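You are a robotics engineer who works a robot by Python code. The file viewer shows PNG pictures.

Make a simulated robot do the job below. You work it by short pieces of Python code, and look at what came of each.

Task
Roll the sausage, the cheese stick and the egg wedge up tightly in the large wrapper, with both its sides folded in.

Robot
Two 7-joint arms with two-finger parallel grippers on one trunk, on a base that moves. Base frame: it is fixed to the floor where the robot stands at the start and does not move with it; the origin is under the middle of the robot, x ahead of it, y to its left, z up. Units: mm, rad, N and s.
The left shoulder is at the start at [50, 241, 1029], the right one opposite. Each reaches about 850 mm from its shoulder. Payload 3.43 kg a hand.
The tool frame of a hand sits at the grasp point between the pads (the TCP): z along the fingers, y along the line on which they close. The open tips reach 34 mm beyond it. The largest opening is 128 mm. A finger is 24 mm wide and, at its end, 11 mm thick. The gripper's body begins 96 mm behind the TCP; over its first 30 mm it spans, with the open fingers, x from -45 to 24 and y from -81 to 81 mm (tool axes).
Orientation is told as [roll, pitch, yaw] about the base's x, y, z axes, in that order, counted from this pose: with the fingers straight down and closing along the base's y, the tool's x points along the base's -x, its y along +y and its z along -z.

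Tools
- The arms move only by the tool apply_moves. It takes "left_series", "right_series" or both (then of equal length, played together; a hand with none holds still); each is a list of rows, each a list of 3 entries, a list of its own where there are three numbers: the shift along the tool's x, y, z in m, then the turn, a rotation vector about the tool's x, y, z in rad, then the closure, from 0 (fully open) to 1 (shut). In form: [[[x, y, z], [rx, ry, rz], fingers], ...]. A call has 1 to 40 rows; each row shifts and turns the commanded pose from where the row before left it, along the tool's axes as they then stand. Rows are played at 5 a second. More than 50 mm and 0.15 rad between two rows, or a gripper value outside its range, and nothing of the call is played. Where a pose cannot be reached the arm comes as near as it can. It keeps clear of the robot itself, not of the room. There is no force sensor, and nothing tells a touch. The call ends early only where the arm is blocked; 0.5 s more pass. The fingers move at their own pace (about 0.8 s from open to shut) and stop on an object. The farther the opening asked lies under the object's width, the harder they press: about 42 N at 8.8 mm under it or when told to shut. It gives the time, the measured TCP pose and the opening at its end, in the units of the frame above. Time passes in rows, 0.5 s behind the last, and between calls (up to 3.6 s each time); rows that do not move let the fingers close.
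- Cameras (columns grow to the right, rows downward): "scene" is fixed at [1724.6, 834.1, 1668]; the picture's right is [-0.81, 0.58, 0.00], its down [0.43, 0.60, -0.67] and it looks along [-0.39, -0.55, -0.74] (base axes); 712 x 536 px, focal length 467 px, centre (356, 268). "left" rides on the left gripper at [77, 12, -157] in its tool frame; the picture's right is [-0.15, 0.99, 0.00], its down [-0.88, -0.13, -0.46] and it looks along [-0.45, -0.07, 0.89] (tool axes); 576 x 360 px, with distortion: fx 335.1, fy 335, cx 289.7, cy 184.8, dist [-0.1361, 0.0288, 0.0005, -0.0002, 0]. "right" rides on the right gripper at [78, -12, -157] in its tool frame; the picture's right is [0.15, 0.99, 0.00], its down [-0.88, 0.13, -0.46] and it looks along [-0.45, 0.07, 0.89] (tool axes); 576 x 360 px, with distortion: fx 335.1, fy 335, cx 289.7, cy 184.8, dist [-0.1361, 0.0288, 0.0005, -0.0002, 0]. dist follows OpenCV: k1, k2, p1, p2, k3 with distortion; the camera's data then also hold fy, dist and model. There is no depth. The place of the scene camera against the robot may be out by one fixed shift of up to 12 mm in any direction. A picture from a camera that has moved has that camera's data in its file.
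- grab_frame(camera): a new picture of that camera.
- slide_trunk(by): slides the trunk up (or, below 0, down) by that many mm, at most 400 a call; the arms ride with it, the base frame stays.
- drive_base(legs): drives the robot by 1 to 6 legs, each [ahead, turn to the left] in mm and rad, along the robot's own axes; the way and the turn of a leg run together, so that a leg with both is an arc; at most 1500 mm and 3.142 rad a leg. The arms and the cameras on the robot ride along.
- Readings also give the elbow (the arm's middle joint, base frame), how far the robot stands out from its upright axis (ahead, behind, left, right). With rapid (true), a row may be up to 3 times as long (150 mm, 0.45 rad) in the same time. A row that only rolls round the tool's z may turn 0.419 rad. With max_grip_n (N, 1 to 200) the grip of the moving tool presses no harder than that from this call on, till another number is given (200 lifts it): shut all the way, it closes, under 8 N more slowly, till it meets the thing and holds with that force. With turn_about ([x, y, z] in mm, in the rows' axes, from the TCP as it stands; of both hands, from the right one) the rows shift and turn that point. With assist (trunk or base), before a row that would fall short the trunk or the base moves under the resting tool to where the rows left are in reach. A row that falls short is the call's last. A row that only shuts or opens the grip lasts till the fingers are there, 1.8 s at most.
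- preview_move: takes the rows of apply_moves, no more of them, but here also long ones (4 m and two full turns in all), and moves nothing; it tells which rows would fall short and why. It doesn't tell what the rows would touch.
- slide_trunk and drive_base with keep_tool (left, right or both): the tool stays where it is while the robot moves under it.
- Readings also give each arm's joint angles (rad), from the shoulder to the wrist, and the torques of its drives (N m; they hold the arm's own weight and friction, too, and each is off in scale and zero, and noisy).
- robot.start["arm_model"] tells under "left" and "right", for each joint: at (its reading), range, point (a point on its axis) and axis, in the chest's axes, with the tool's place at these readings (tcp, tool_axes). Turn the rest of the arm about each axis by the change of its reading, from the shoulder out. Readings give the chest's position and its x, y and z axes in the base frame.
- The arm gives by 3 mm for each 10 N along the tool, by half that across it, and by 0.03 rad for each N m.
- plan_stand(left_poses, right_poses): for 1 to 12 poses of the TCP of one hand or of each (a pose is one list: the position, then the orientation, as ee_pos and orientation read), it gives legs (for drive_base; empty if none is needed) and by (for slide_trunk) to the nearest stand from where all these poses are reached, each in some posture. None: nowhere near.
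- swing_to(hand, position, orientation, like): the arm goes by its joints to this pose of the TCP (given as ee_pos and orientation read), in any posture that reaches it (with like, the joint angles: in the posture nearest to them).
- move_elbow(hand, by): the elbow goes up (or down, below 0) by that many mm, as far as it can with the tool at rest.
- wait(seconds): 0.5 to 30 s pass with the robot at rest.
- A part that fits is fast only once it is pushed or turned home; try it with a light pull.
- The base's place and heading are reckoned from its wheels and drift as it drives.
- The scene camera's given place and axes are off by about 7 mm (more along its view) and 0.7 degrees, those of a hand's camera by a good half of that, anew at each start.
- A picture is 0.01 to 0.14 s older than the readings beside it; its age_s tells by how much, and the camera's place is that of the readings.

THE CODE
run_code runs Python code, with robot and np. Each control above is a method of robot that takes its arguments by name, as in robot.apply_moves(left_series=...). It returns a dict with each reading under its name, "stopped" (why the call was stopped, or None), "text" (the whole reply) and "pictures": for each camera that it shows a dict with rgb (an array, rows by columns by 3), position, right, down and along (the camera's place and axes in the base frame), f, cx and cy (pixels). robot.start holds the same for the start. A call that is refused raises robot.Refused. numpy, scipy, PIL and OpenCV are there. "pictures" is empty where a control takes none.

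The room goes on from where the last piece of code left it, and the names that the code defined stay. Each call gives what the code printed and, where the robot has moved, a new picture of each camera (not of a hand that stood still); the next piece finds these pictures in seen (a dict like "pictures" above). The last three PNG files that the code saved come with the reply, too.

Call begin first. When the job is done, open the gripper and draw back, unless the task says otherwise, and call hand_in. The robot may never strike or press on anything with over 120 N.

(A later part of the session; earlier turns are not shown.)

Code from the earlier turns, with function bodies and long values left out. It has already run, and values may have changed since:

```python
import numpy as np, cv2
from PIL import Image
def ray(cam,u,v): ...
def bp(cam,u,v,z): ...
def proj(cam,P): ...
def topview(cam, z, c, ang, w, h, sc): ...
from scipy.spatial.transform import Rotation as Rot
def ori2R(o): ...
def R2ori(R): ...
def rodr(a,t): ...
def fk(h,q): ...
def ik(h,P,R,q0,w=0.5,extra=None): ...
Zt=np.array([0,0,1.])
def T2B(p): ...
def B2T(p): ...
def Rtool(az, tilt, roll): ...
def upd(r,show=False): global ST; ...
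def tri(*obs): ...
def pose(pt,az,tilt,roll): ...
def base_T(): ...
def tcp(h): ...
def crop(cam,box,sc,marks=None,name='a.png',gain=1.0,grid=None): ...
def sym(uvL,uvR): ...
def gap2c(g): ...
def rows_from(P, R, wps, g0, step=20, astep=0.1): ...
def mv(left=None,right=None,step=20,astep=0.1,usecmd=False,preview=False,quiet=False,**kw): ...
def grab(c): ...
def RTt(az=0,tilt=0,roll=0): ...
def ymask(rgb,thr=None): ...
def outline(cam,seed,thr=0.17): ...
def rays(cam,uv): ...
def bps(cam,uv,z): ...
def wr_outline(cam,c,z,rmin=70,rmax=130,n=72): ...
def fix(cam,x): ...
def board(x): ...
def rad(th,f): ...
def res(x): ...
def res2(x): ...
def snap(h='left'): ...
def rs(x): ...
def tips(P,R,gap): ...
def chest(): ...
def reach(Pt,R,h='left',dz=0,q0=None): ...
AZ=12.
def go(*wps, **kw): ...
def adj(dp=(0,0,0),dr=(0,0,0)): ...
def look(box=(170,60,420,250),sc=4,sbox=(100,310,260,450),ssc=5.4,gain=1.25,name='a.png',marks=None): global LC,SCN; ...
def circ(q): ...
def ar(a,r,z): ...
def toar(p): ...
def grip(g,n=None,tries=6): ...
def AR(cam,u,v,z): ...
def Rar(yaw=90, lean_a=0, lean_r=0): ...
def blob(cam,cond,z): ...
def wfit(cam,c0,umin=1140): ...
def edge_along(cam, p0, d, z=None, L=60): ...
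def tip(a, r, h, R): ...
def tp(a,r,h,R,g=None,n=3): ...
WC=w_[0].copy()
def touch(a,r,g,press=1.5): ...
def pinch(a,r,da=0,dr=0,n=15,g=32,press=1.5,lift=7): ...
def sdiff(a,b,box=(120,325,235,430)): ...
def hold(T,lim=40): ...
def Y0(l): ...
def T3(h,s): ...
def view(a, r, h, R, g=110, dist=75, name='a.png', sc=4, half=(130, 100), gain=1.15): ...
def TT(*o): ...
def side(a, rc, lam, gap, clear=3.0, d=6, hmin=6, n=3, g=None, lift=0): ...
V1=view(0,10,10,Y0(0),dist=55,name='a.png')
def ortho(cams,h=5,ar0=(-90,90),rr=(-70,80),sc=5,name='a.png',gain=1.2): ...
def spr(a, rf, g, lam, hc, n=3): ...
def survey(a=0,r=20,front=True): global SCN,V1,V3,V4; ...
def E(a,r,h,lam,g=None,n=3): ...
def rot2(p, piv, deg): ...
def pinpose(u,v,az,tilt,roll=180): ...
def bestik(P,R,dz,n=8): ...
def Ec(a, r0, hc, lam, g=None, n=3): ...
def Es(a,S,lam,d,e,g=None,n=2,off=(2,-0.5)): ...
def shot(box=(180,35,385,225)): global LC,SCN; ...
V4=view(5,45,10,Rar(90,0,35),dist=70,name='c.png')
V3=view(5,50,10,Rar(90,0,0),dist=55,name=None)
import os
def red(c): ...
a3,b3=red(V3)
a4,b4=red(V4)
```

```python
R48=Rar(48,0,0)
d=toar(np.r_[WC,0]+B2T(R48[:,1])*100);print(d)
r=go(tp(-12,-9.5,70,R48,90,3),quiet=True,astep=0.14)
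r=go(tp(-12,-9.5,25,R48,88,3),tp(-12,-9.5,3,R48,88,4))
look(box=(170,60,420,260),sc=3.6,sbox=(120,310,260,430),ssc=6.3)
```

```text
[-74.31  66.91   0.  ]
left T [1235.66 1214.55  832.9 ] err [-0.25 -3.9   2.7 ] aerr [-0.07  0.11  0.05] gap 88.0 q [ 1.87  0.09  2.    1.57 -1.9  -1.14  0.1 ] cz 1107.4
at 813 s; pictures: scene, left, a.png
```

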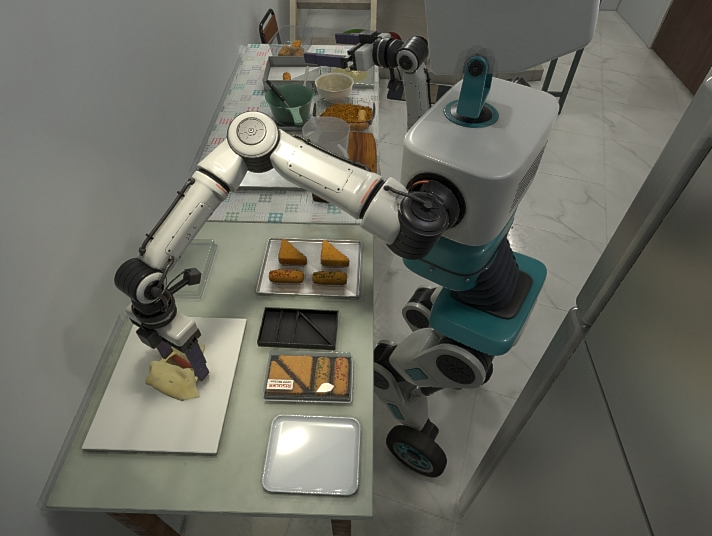

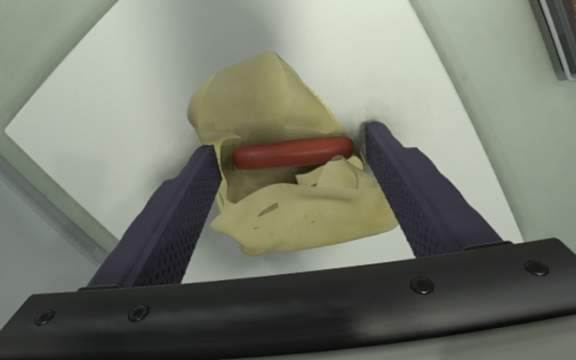

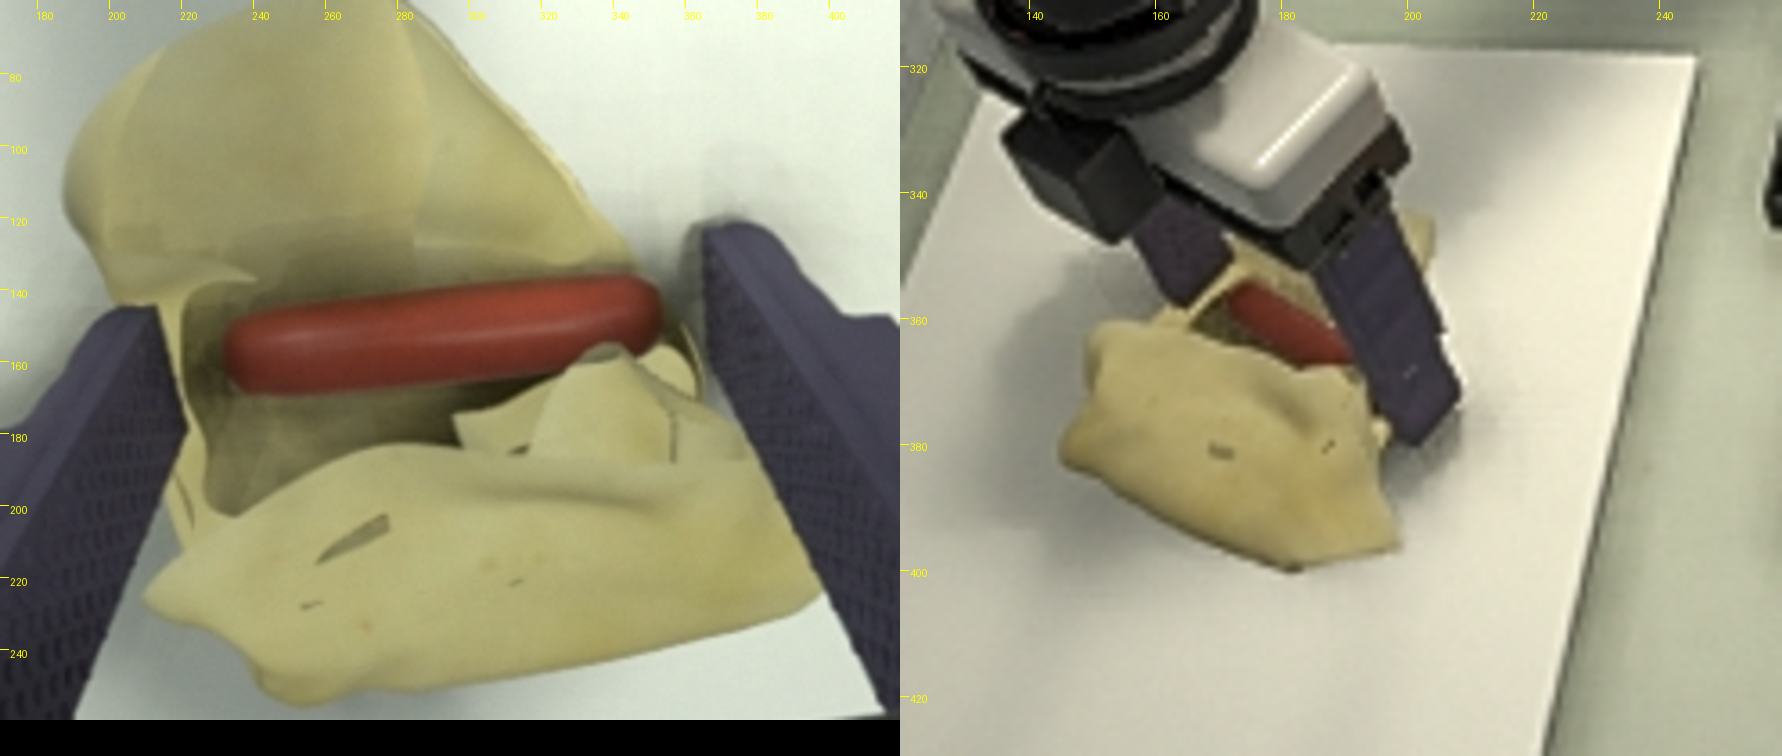

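```python
r=go(tp(-12,-9.5,12,R48,88,2),tp(-12,-9.5,12,R48,76,3),tp(-12,-9.5,2.5,R48,76,4),quiet=True)
grip(55,4)
r=go(tp(-16,-14,6,R48,55,3),tp(-22,-21,22,R48,55,3))
look(box=(170,60,420,260),sc=3.6,sbox=(120,310,260,430),ssc=6.3)
```

```text
gap 71.3
left T [1227.75 1202.65  851.7 ] err [-0.77 -2.48  2.5 ] aerr [0.03 0.05 0.1 ] gap 71.3 q [ 1.91  0.03  1.98  1.63 -1.91 -1.15  0.1 ] cz 1109.5
at 820 s; pictures: scene, left, a.png
```

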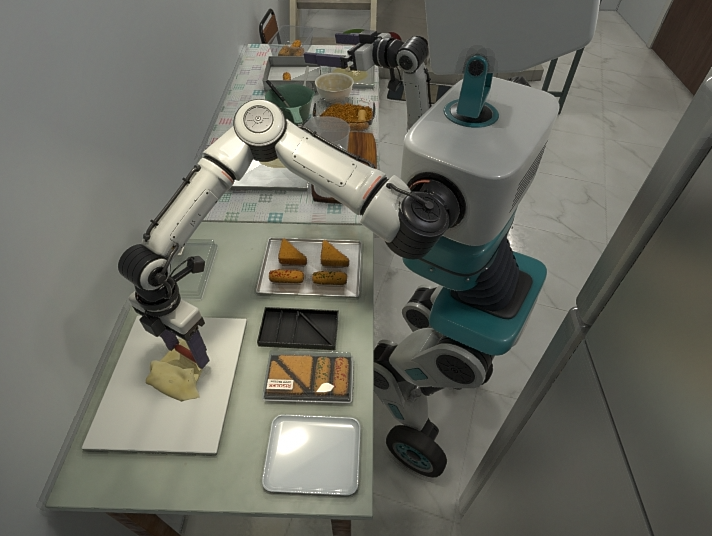

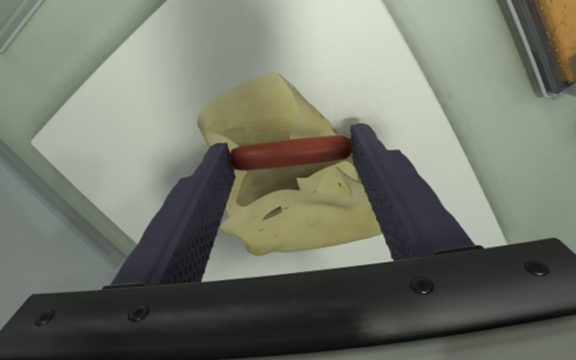

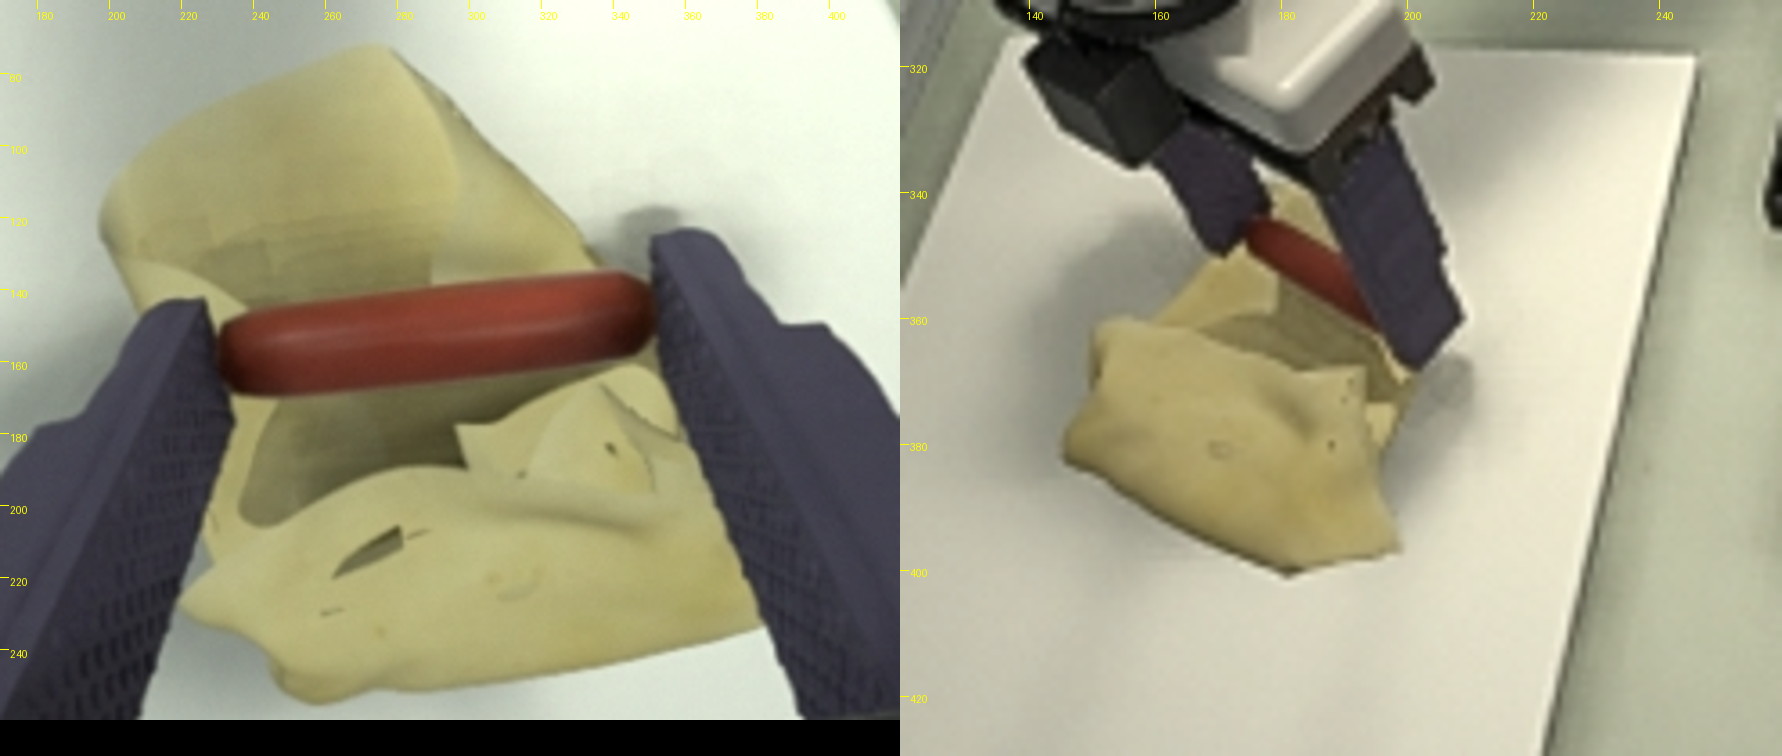

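```python
r=go(tp(-30,-30,35,R48,55,2),tp(-80,-84,35,R48,55,5),tp(-80,-84,8,R48,55,3),quiet=True)
r=go(tp(-80,-84,2.0,R48,55,4))
grip(84,4)
r=go(tp(-80,-84,2.0,R48,86,2),tp(-80,-84,30,R48,90,3),tp(-30,-30,80,R48,110,3),quiet=True,max_grip_n=200)
r=go(tp(0,-10,90,Y0(0),110,3),quiet=True,astep=0.14)
survey(3,0)
```

```text
left T [1184.57 1128.85  832.6 ] err [-0.31 -2.6   3.4 ] aerr [-0.03 -0.05  0.05] gap 71.3 q [ 1.92 -0.21  2.08  1.85 -1.81 -1.08  0.13] cz 1108.7
gap 84.5
at 834 s; pictures: scene, left, a.png, b.png, c.png
```

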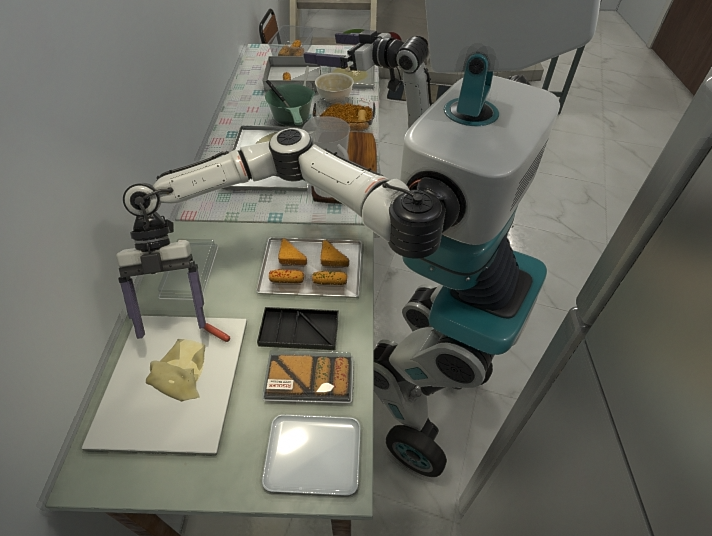

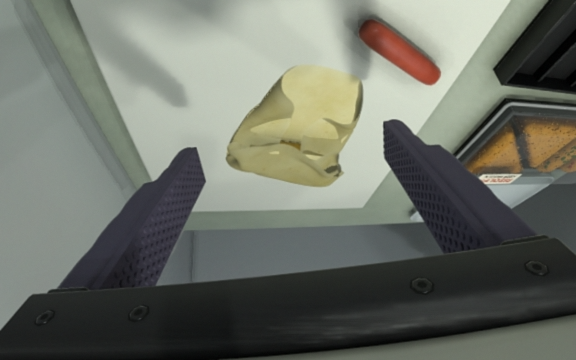

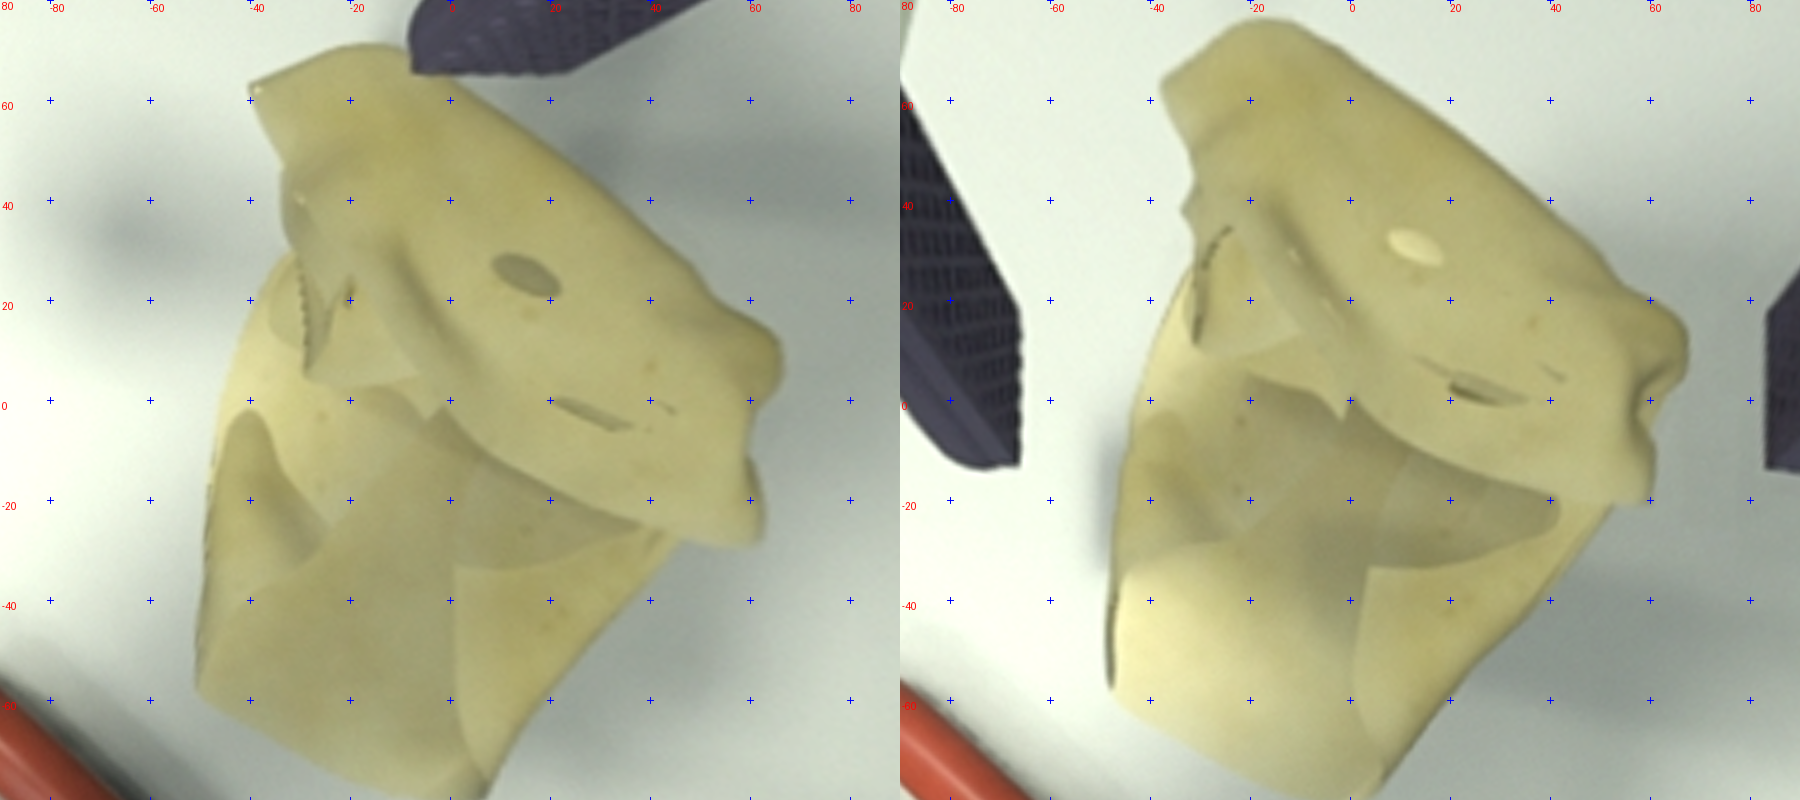

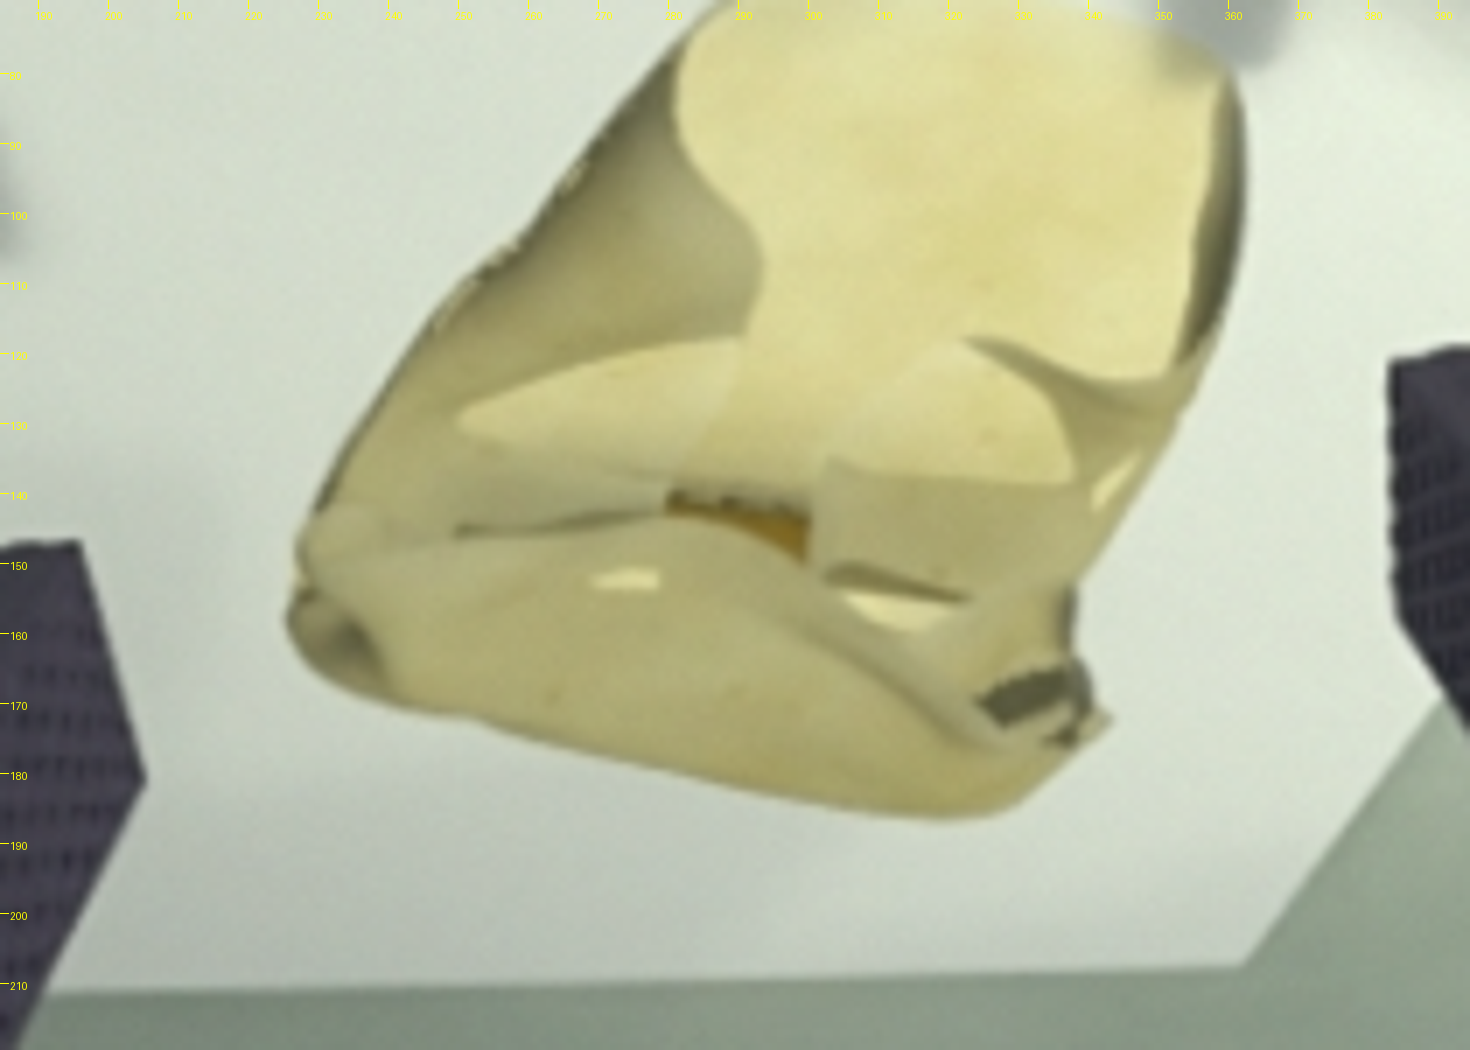

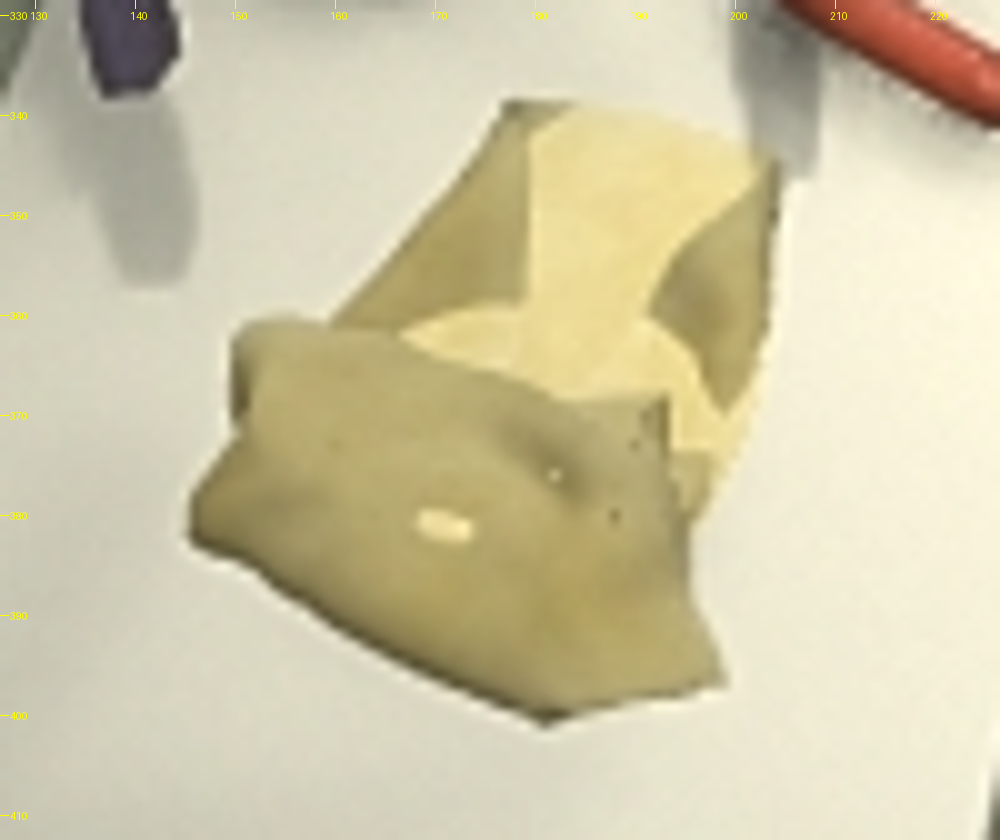

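```python
def O2(p1,p3,h=5,c1=None,c3=None):
    c1=c1 or V1;c3=c3 or V3
    u1=proj(c1,[T2B(ar(*p1,793.2+h))])[0];u3=proj(c3,[T2B(ar(*p3,793.2+h))])[0]
    return TT((c1,*u1),(c3,*u3))
print('notch',O2((-1,-1.5),(0,1)))
print('flap tip',O2((-4,-4),(-1.5,-4)))
print('tri corner',O2((-29,5),(-30.5,11)))
print('tri root',O2((-6,5),(-9,14)))
print('egg spot',O2((15,25),(13,30.5)))
print('cheese mark',O2((20.5,0),(20,3.5)))
print('far ear',O2((62,-29),(60,-21)))
print('near ear',O2((-40,62),(-38,64)))
print('rear near',O2((-18,71),(-16,76)))
print('dent',O2((-8,25),(-8,27)))
for c in (V1,V3): print(toar(B2T(c['position']))-[0,0,793.2])
```

```text
notch (array([-0.9, -0.8,  7.5]), [1.1, 1.1])
flap tip (array([-2.2, -3.6,  2. ]), [1.0, 1.0])
tri corner (array([-30.4,   5.8,  15.1]), [1.2, 1.2])
tri root (array([-9.9,  6. , 20.7]), [1.5, 1.5])
egg spot (array([11.6, 24.8, 15. ]), [0.9, 0.9])
cheese mark (array([18.8,  0.6, 10.7]), [0.8, 0.8])
far ear (array([ 55.1, -26.3,  18.9]), [1.5, 1.5])
near ear (array([-38.9,  62.8,   5.2]), [1.3, 1.3])
rear near (array([-17.4,  71.3,   9.3]), [2.2, 2.2])
dent (array([-8.4, 25.2,  7.8]), [0.6, 0.6])
[-88.18   6.06 253.63]
[ -5.32 -97.05 254.76]
at 834 s; pictures: none, as the robot has not moved
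```

```python
def RP(psi,lam):
    # closing along r' (r turned by psi about z), leaning lam toward +r'
    return Rot.from_rotvec(Zt*np.radians(psi)).as_matrix()@Y0(lam)
def sw(rp,h,lam=15,n=2,P0=(10,-10),psi=-27,ap=0):
    s,c=np.sin(np.radians(lam)),np.cos(np.radians(lam));q=rp-11*c
    e=np.array([-np.sin(np.radians(psi)),np.cos(np.radians(psi))]);f=np.array([e[1],-e[0]])
    p=np.array(P0)+e*q+f*ap
    return tp(p[0],p[1]+2.5,h-11*s-2,RP(psi,lam),0,n)
r=go(tp(0,-30,90,Y0(0),0,3),quiet=True,astep=0.14)
r=go(sw(-15,45,n=4),sw(-14,8,n=4),sw(-6,7.5),sw(1,7.5))
look(box=(200,60,440,260),sc=3.6,sbox=(120,310,260,430),ssc=6.3,name='b.png')
r=go(sw(2,13),sw(7,22),sw(14,30))
look(box=(200,60,440,260),sc=3.6,sbox=(120,310,260,430),ssc=6.3)
```

```text
left T [1252.98 1204.47  833.2 ] err [ 0.74 -2.72  4.51] aerr [0.11 0.38 0.1 ] gap 0.1 q [ 1.93 -0.02  2.15  1.6  -2.16 -0.81 -0.93] cz 1109.3
left T [1256.23 1216.23  853.7 ] err [ 0.63 -3.52  2.51] aerr [0.1  0.33 0.1 ] gap 0.1 q [ 1.97 -0.    2.12  1.59 -2.21 -0.85 -0.94] cz 1109.9
at 842 s; pictures: scene, left, b.png, a.png
```

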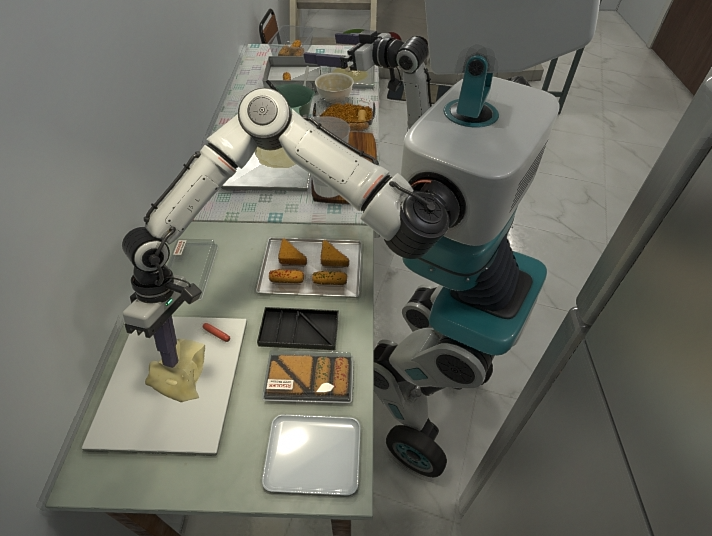

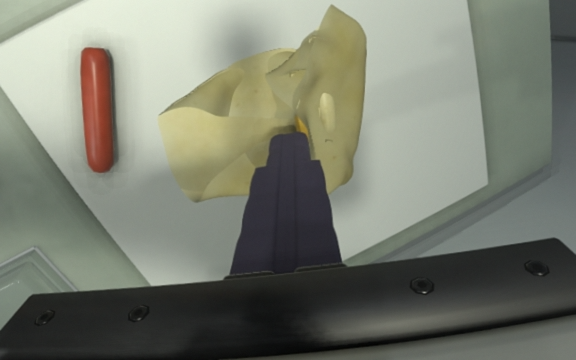

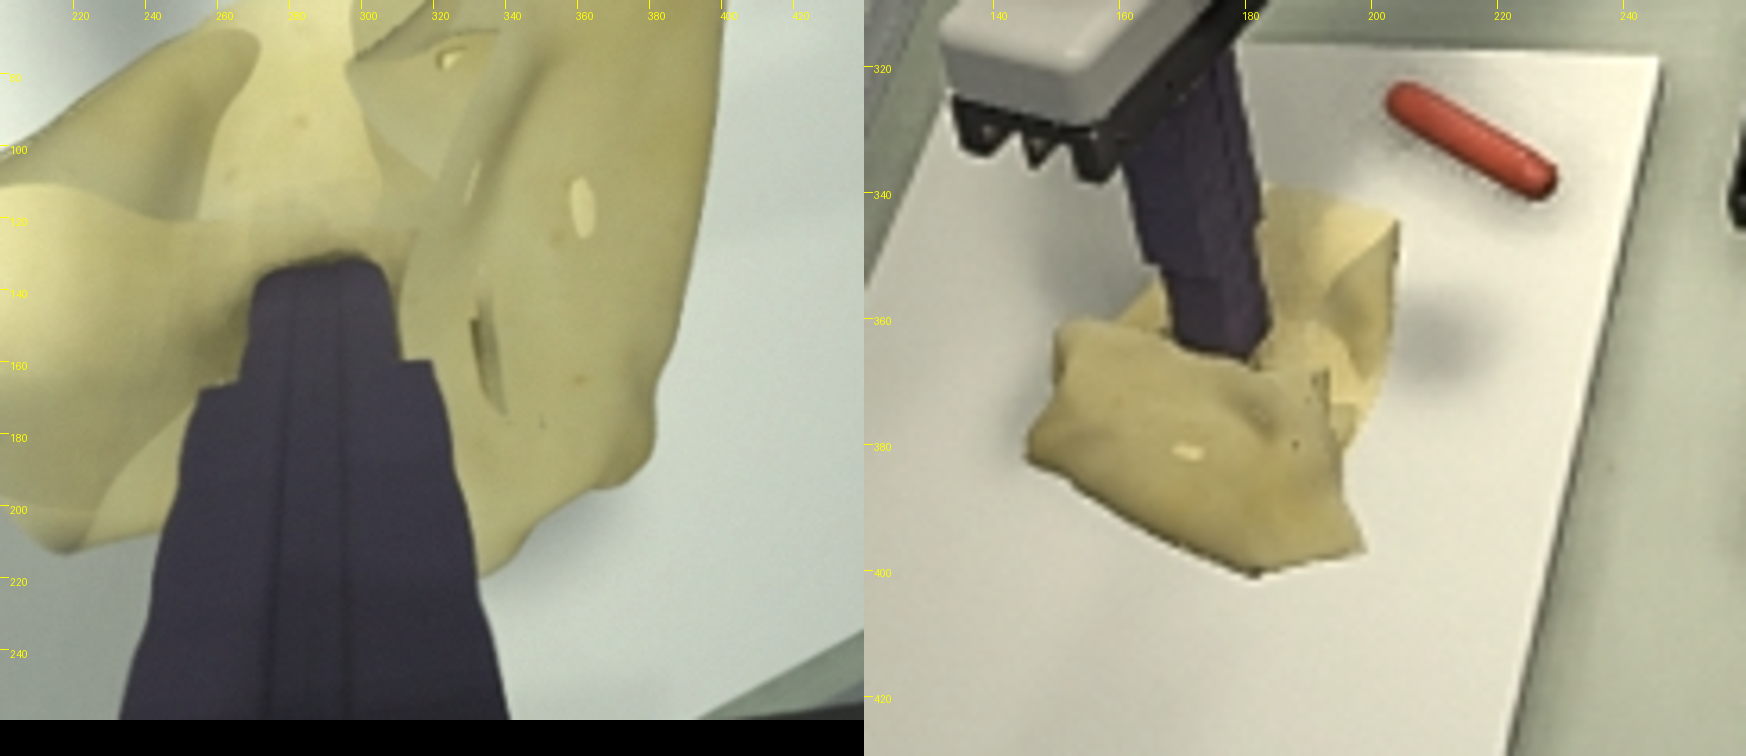

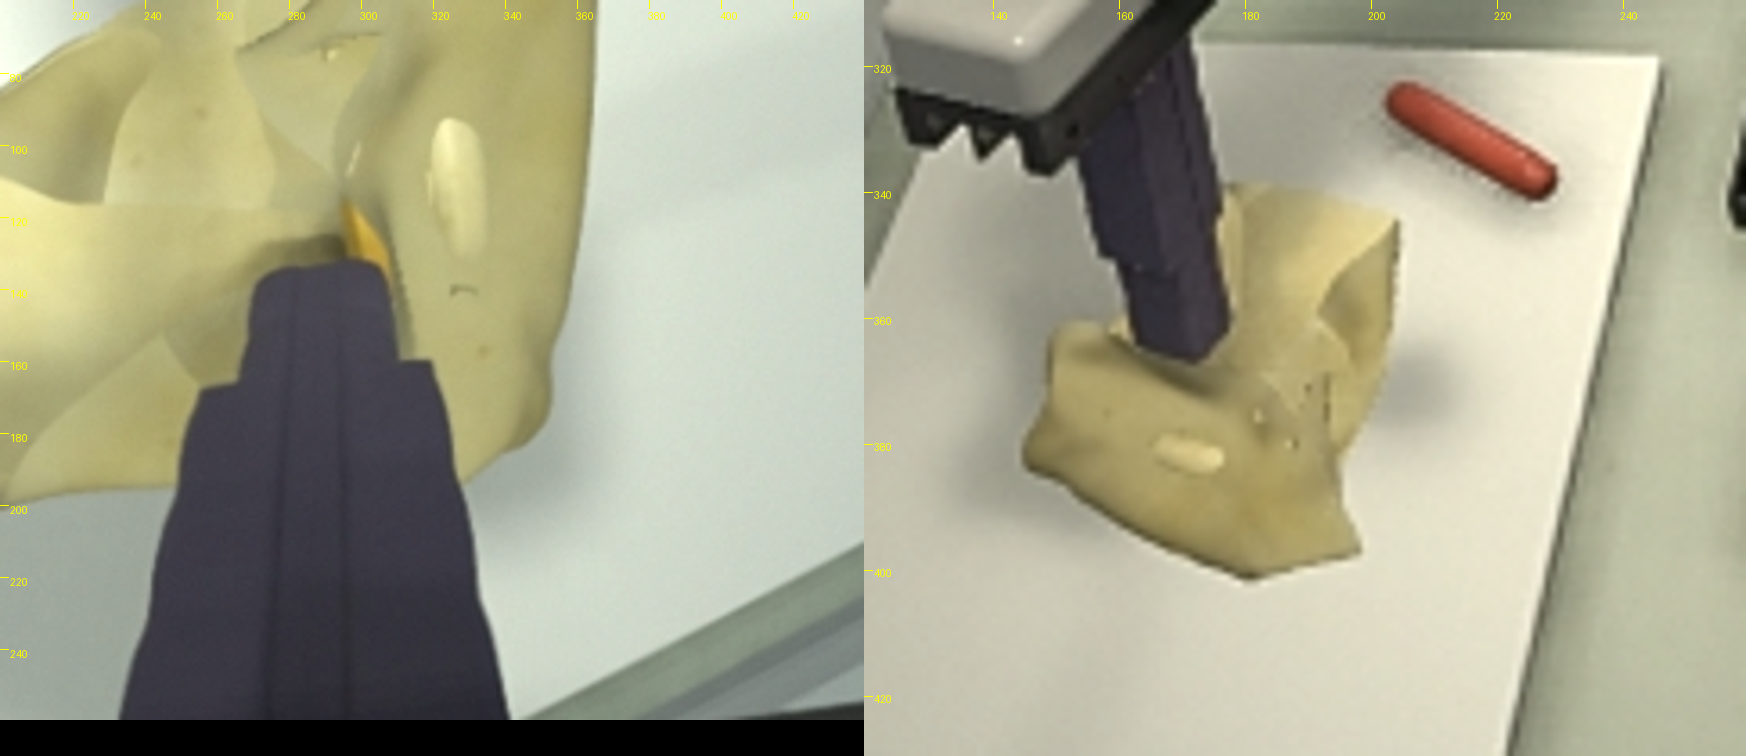

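```python
r=go(sw(26,33),sw(38,34),sw(50,33))
look(box=(180,40,440,260),sc=3.4,sbox=(110,320,250,440),ssc=6.3,name='b.png')
r=go(sw(62,28,10),sw(74,20,5),sw(86,12,0))
look(box=(130,40,400,260),sc=3.4,sbox=(110,320,250,440),ssc=6.3)
```

```text
left T [1264.87 1252.15  857.2 ] err [-0.05 -2.37  3.01] aerr [0.13 0.44 0.1 ] gap 0.1 q [ 1.96  0.09  2.09  1.52 -2.21 -0.86 -0.99] cz 1109.9
left T [1274.97 1292.95  839.4 ] err [-1.45 -4.48  2.2 ] aerr [ 0.11  0.21 -0.18] gap 0.1 q [ 1.98  0.43  2.13  1.25 -2.24 -1.07 -1.08] cz 1109.8
at 845 s; pictures: scene, left, b.png, a.png
```

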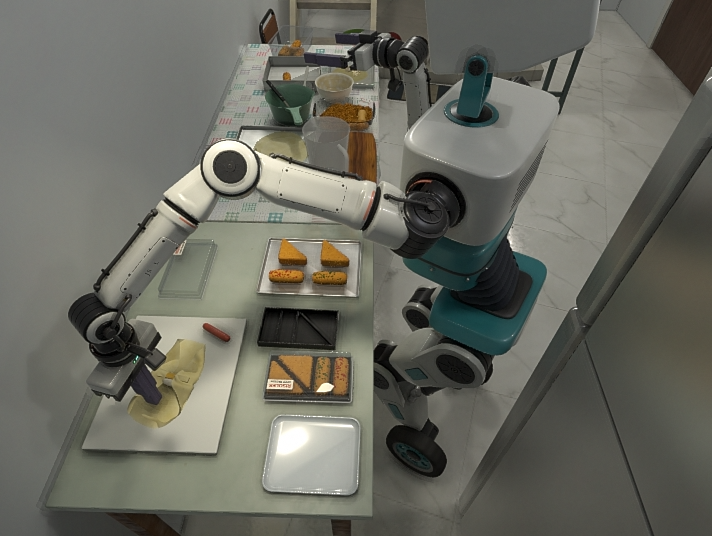

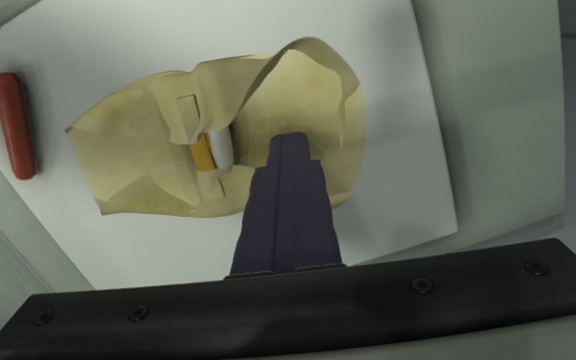

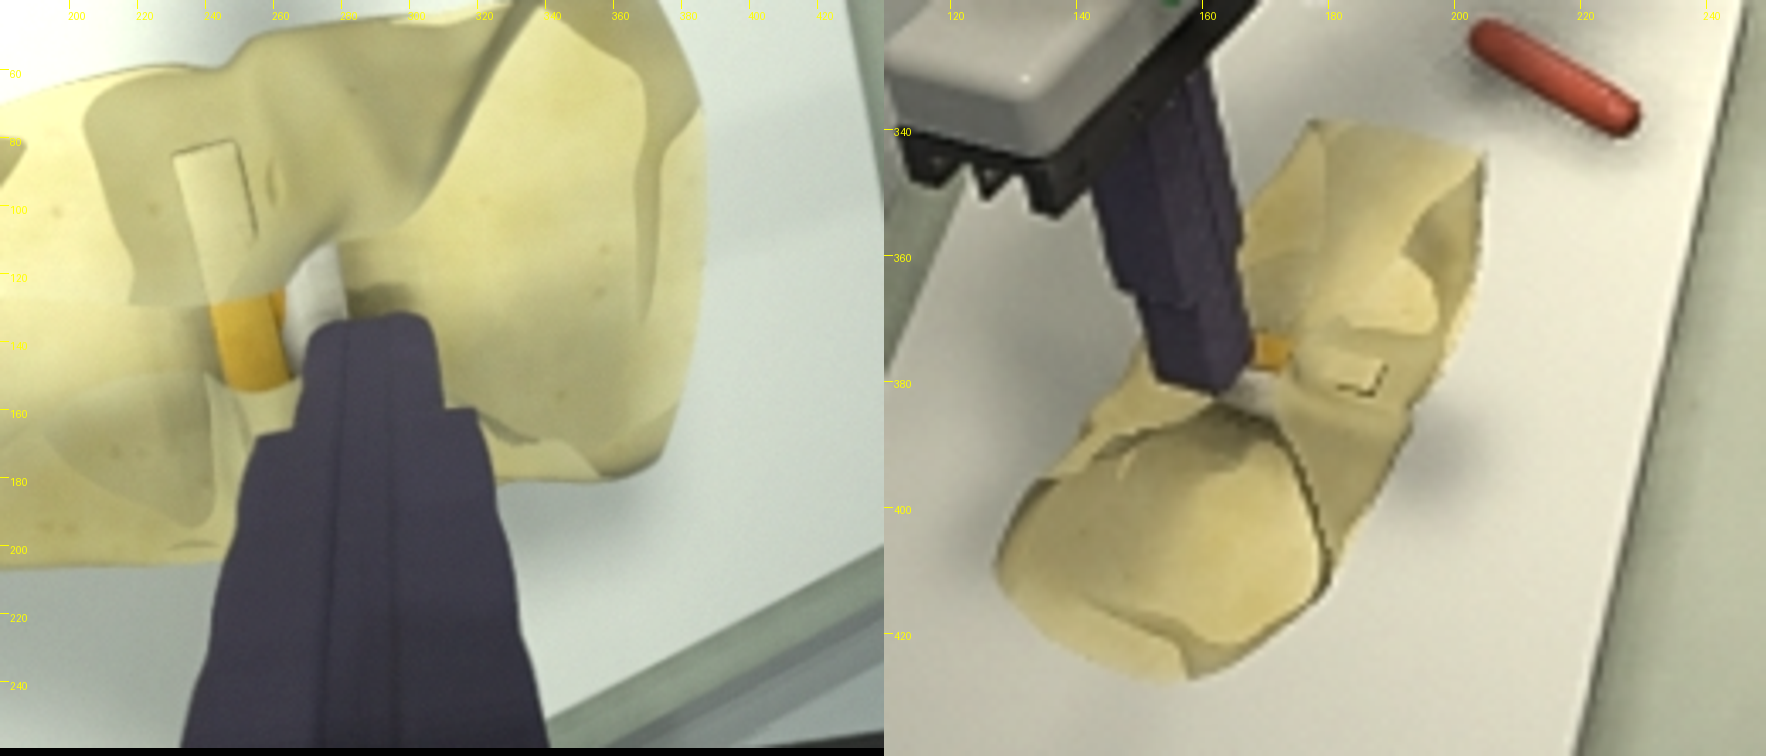

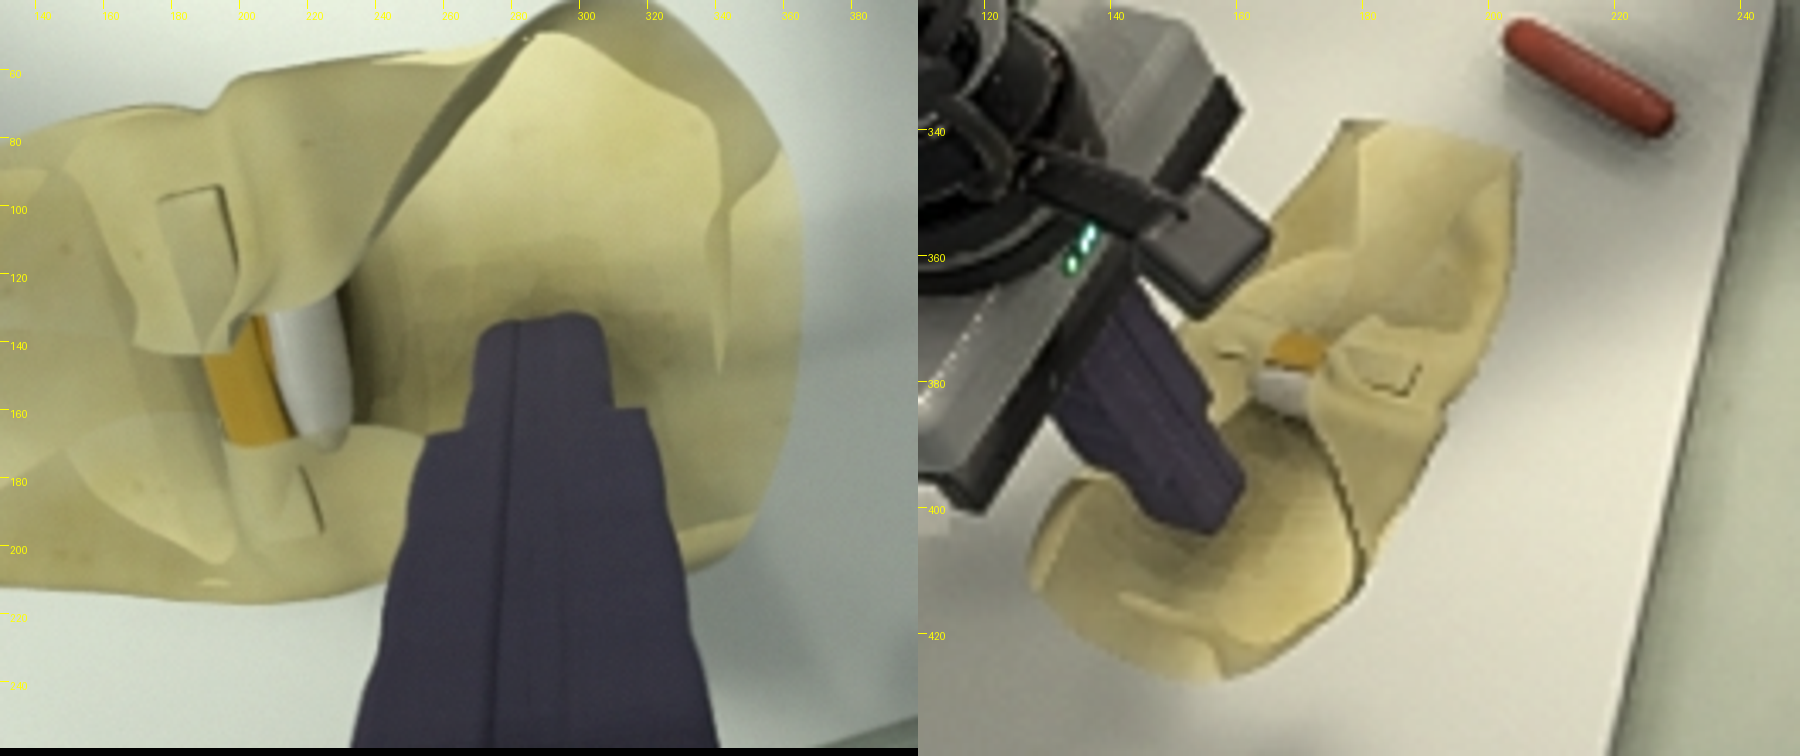

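```python
def PP(a,r,h,psi,lam=0,g=0,n=3): return tp(a,r,h,RP(psi,lam),g,n)
r=go(PP(46,63,4,-27),PP(46,63,-3.3,-27,n=4))
wps=[]
for k in range(1,6):
    p=np.array([14,12])+Rot.from_euler('z',k*5.2,degrees=True).as_matrix()[:2,:2]@np.array([32,51])+np.array([-1,0])*k
    wps.append(PP(p[0],p[1],-3.3,-27+k*5.2,n=3))
r=go(*wps);print(p)
r=go(PP(p[0],p[1],20,0),PP(p[0],p[1]-20,80,0,g=90),quiet=True)
survey(3,15)
ortho([V1,V3],rr=(-95,125),sc=4.5)
```

```text
left T [1277.4  1298.68  827.8 ] err [-0.17 -2.75  3.9 ] aerr [ 0.14  0.08 -0.18] gap 0.1 q [ 1.95  0.45  2.15  1.23 -2.23 -1.06 -1.08] cz 1109.8
left T [1246.9  1301.16  827.9 ] err [ 1.11 -2.59  4.  ] aerr [ 0.2  -0.14 -0.06] gap 0.1 q [ 1.97  0.39  2.09  1.4  -2.13 -1.03 -0.76] cz 1107.9
[15.4  71.87]
at 858 s; pictures: scene, left, b.png, c.png, a.png
```

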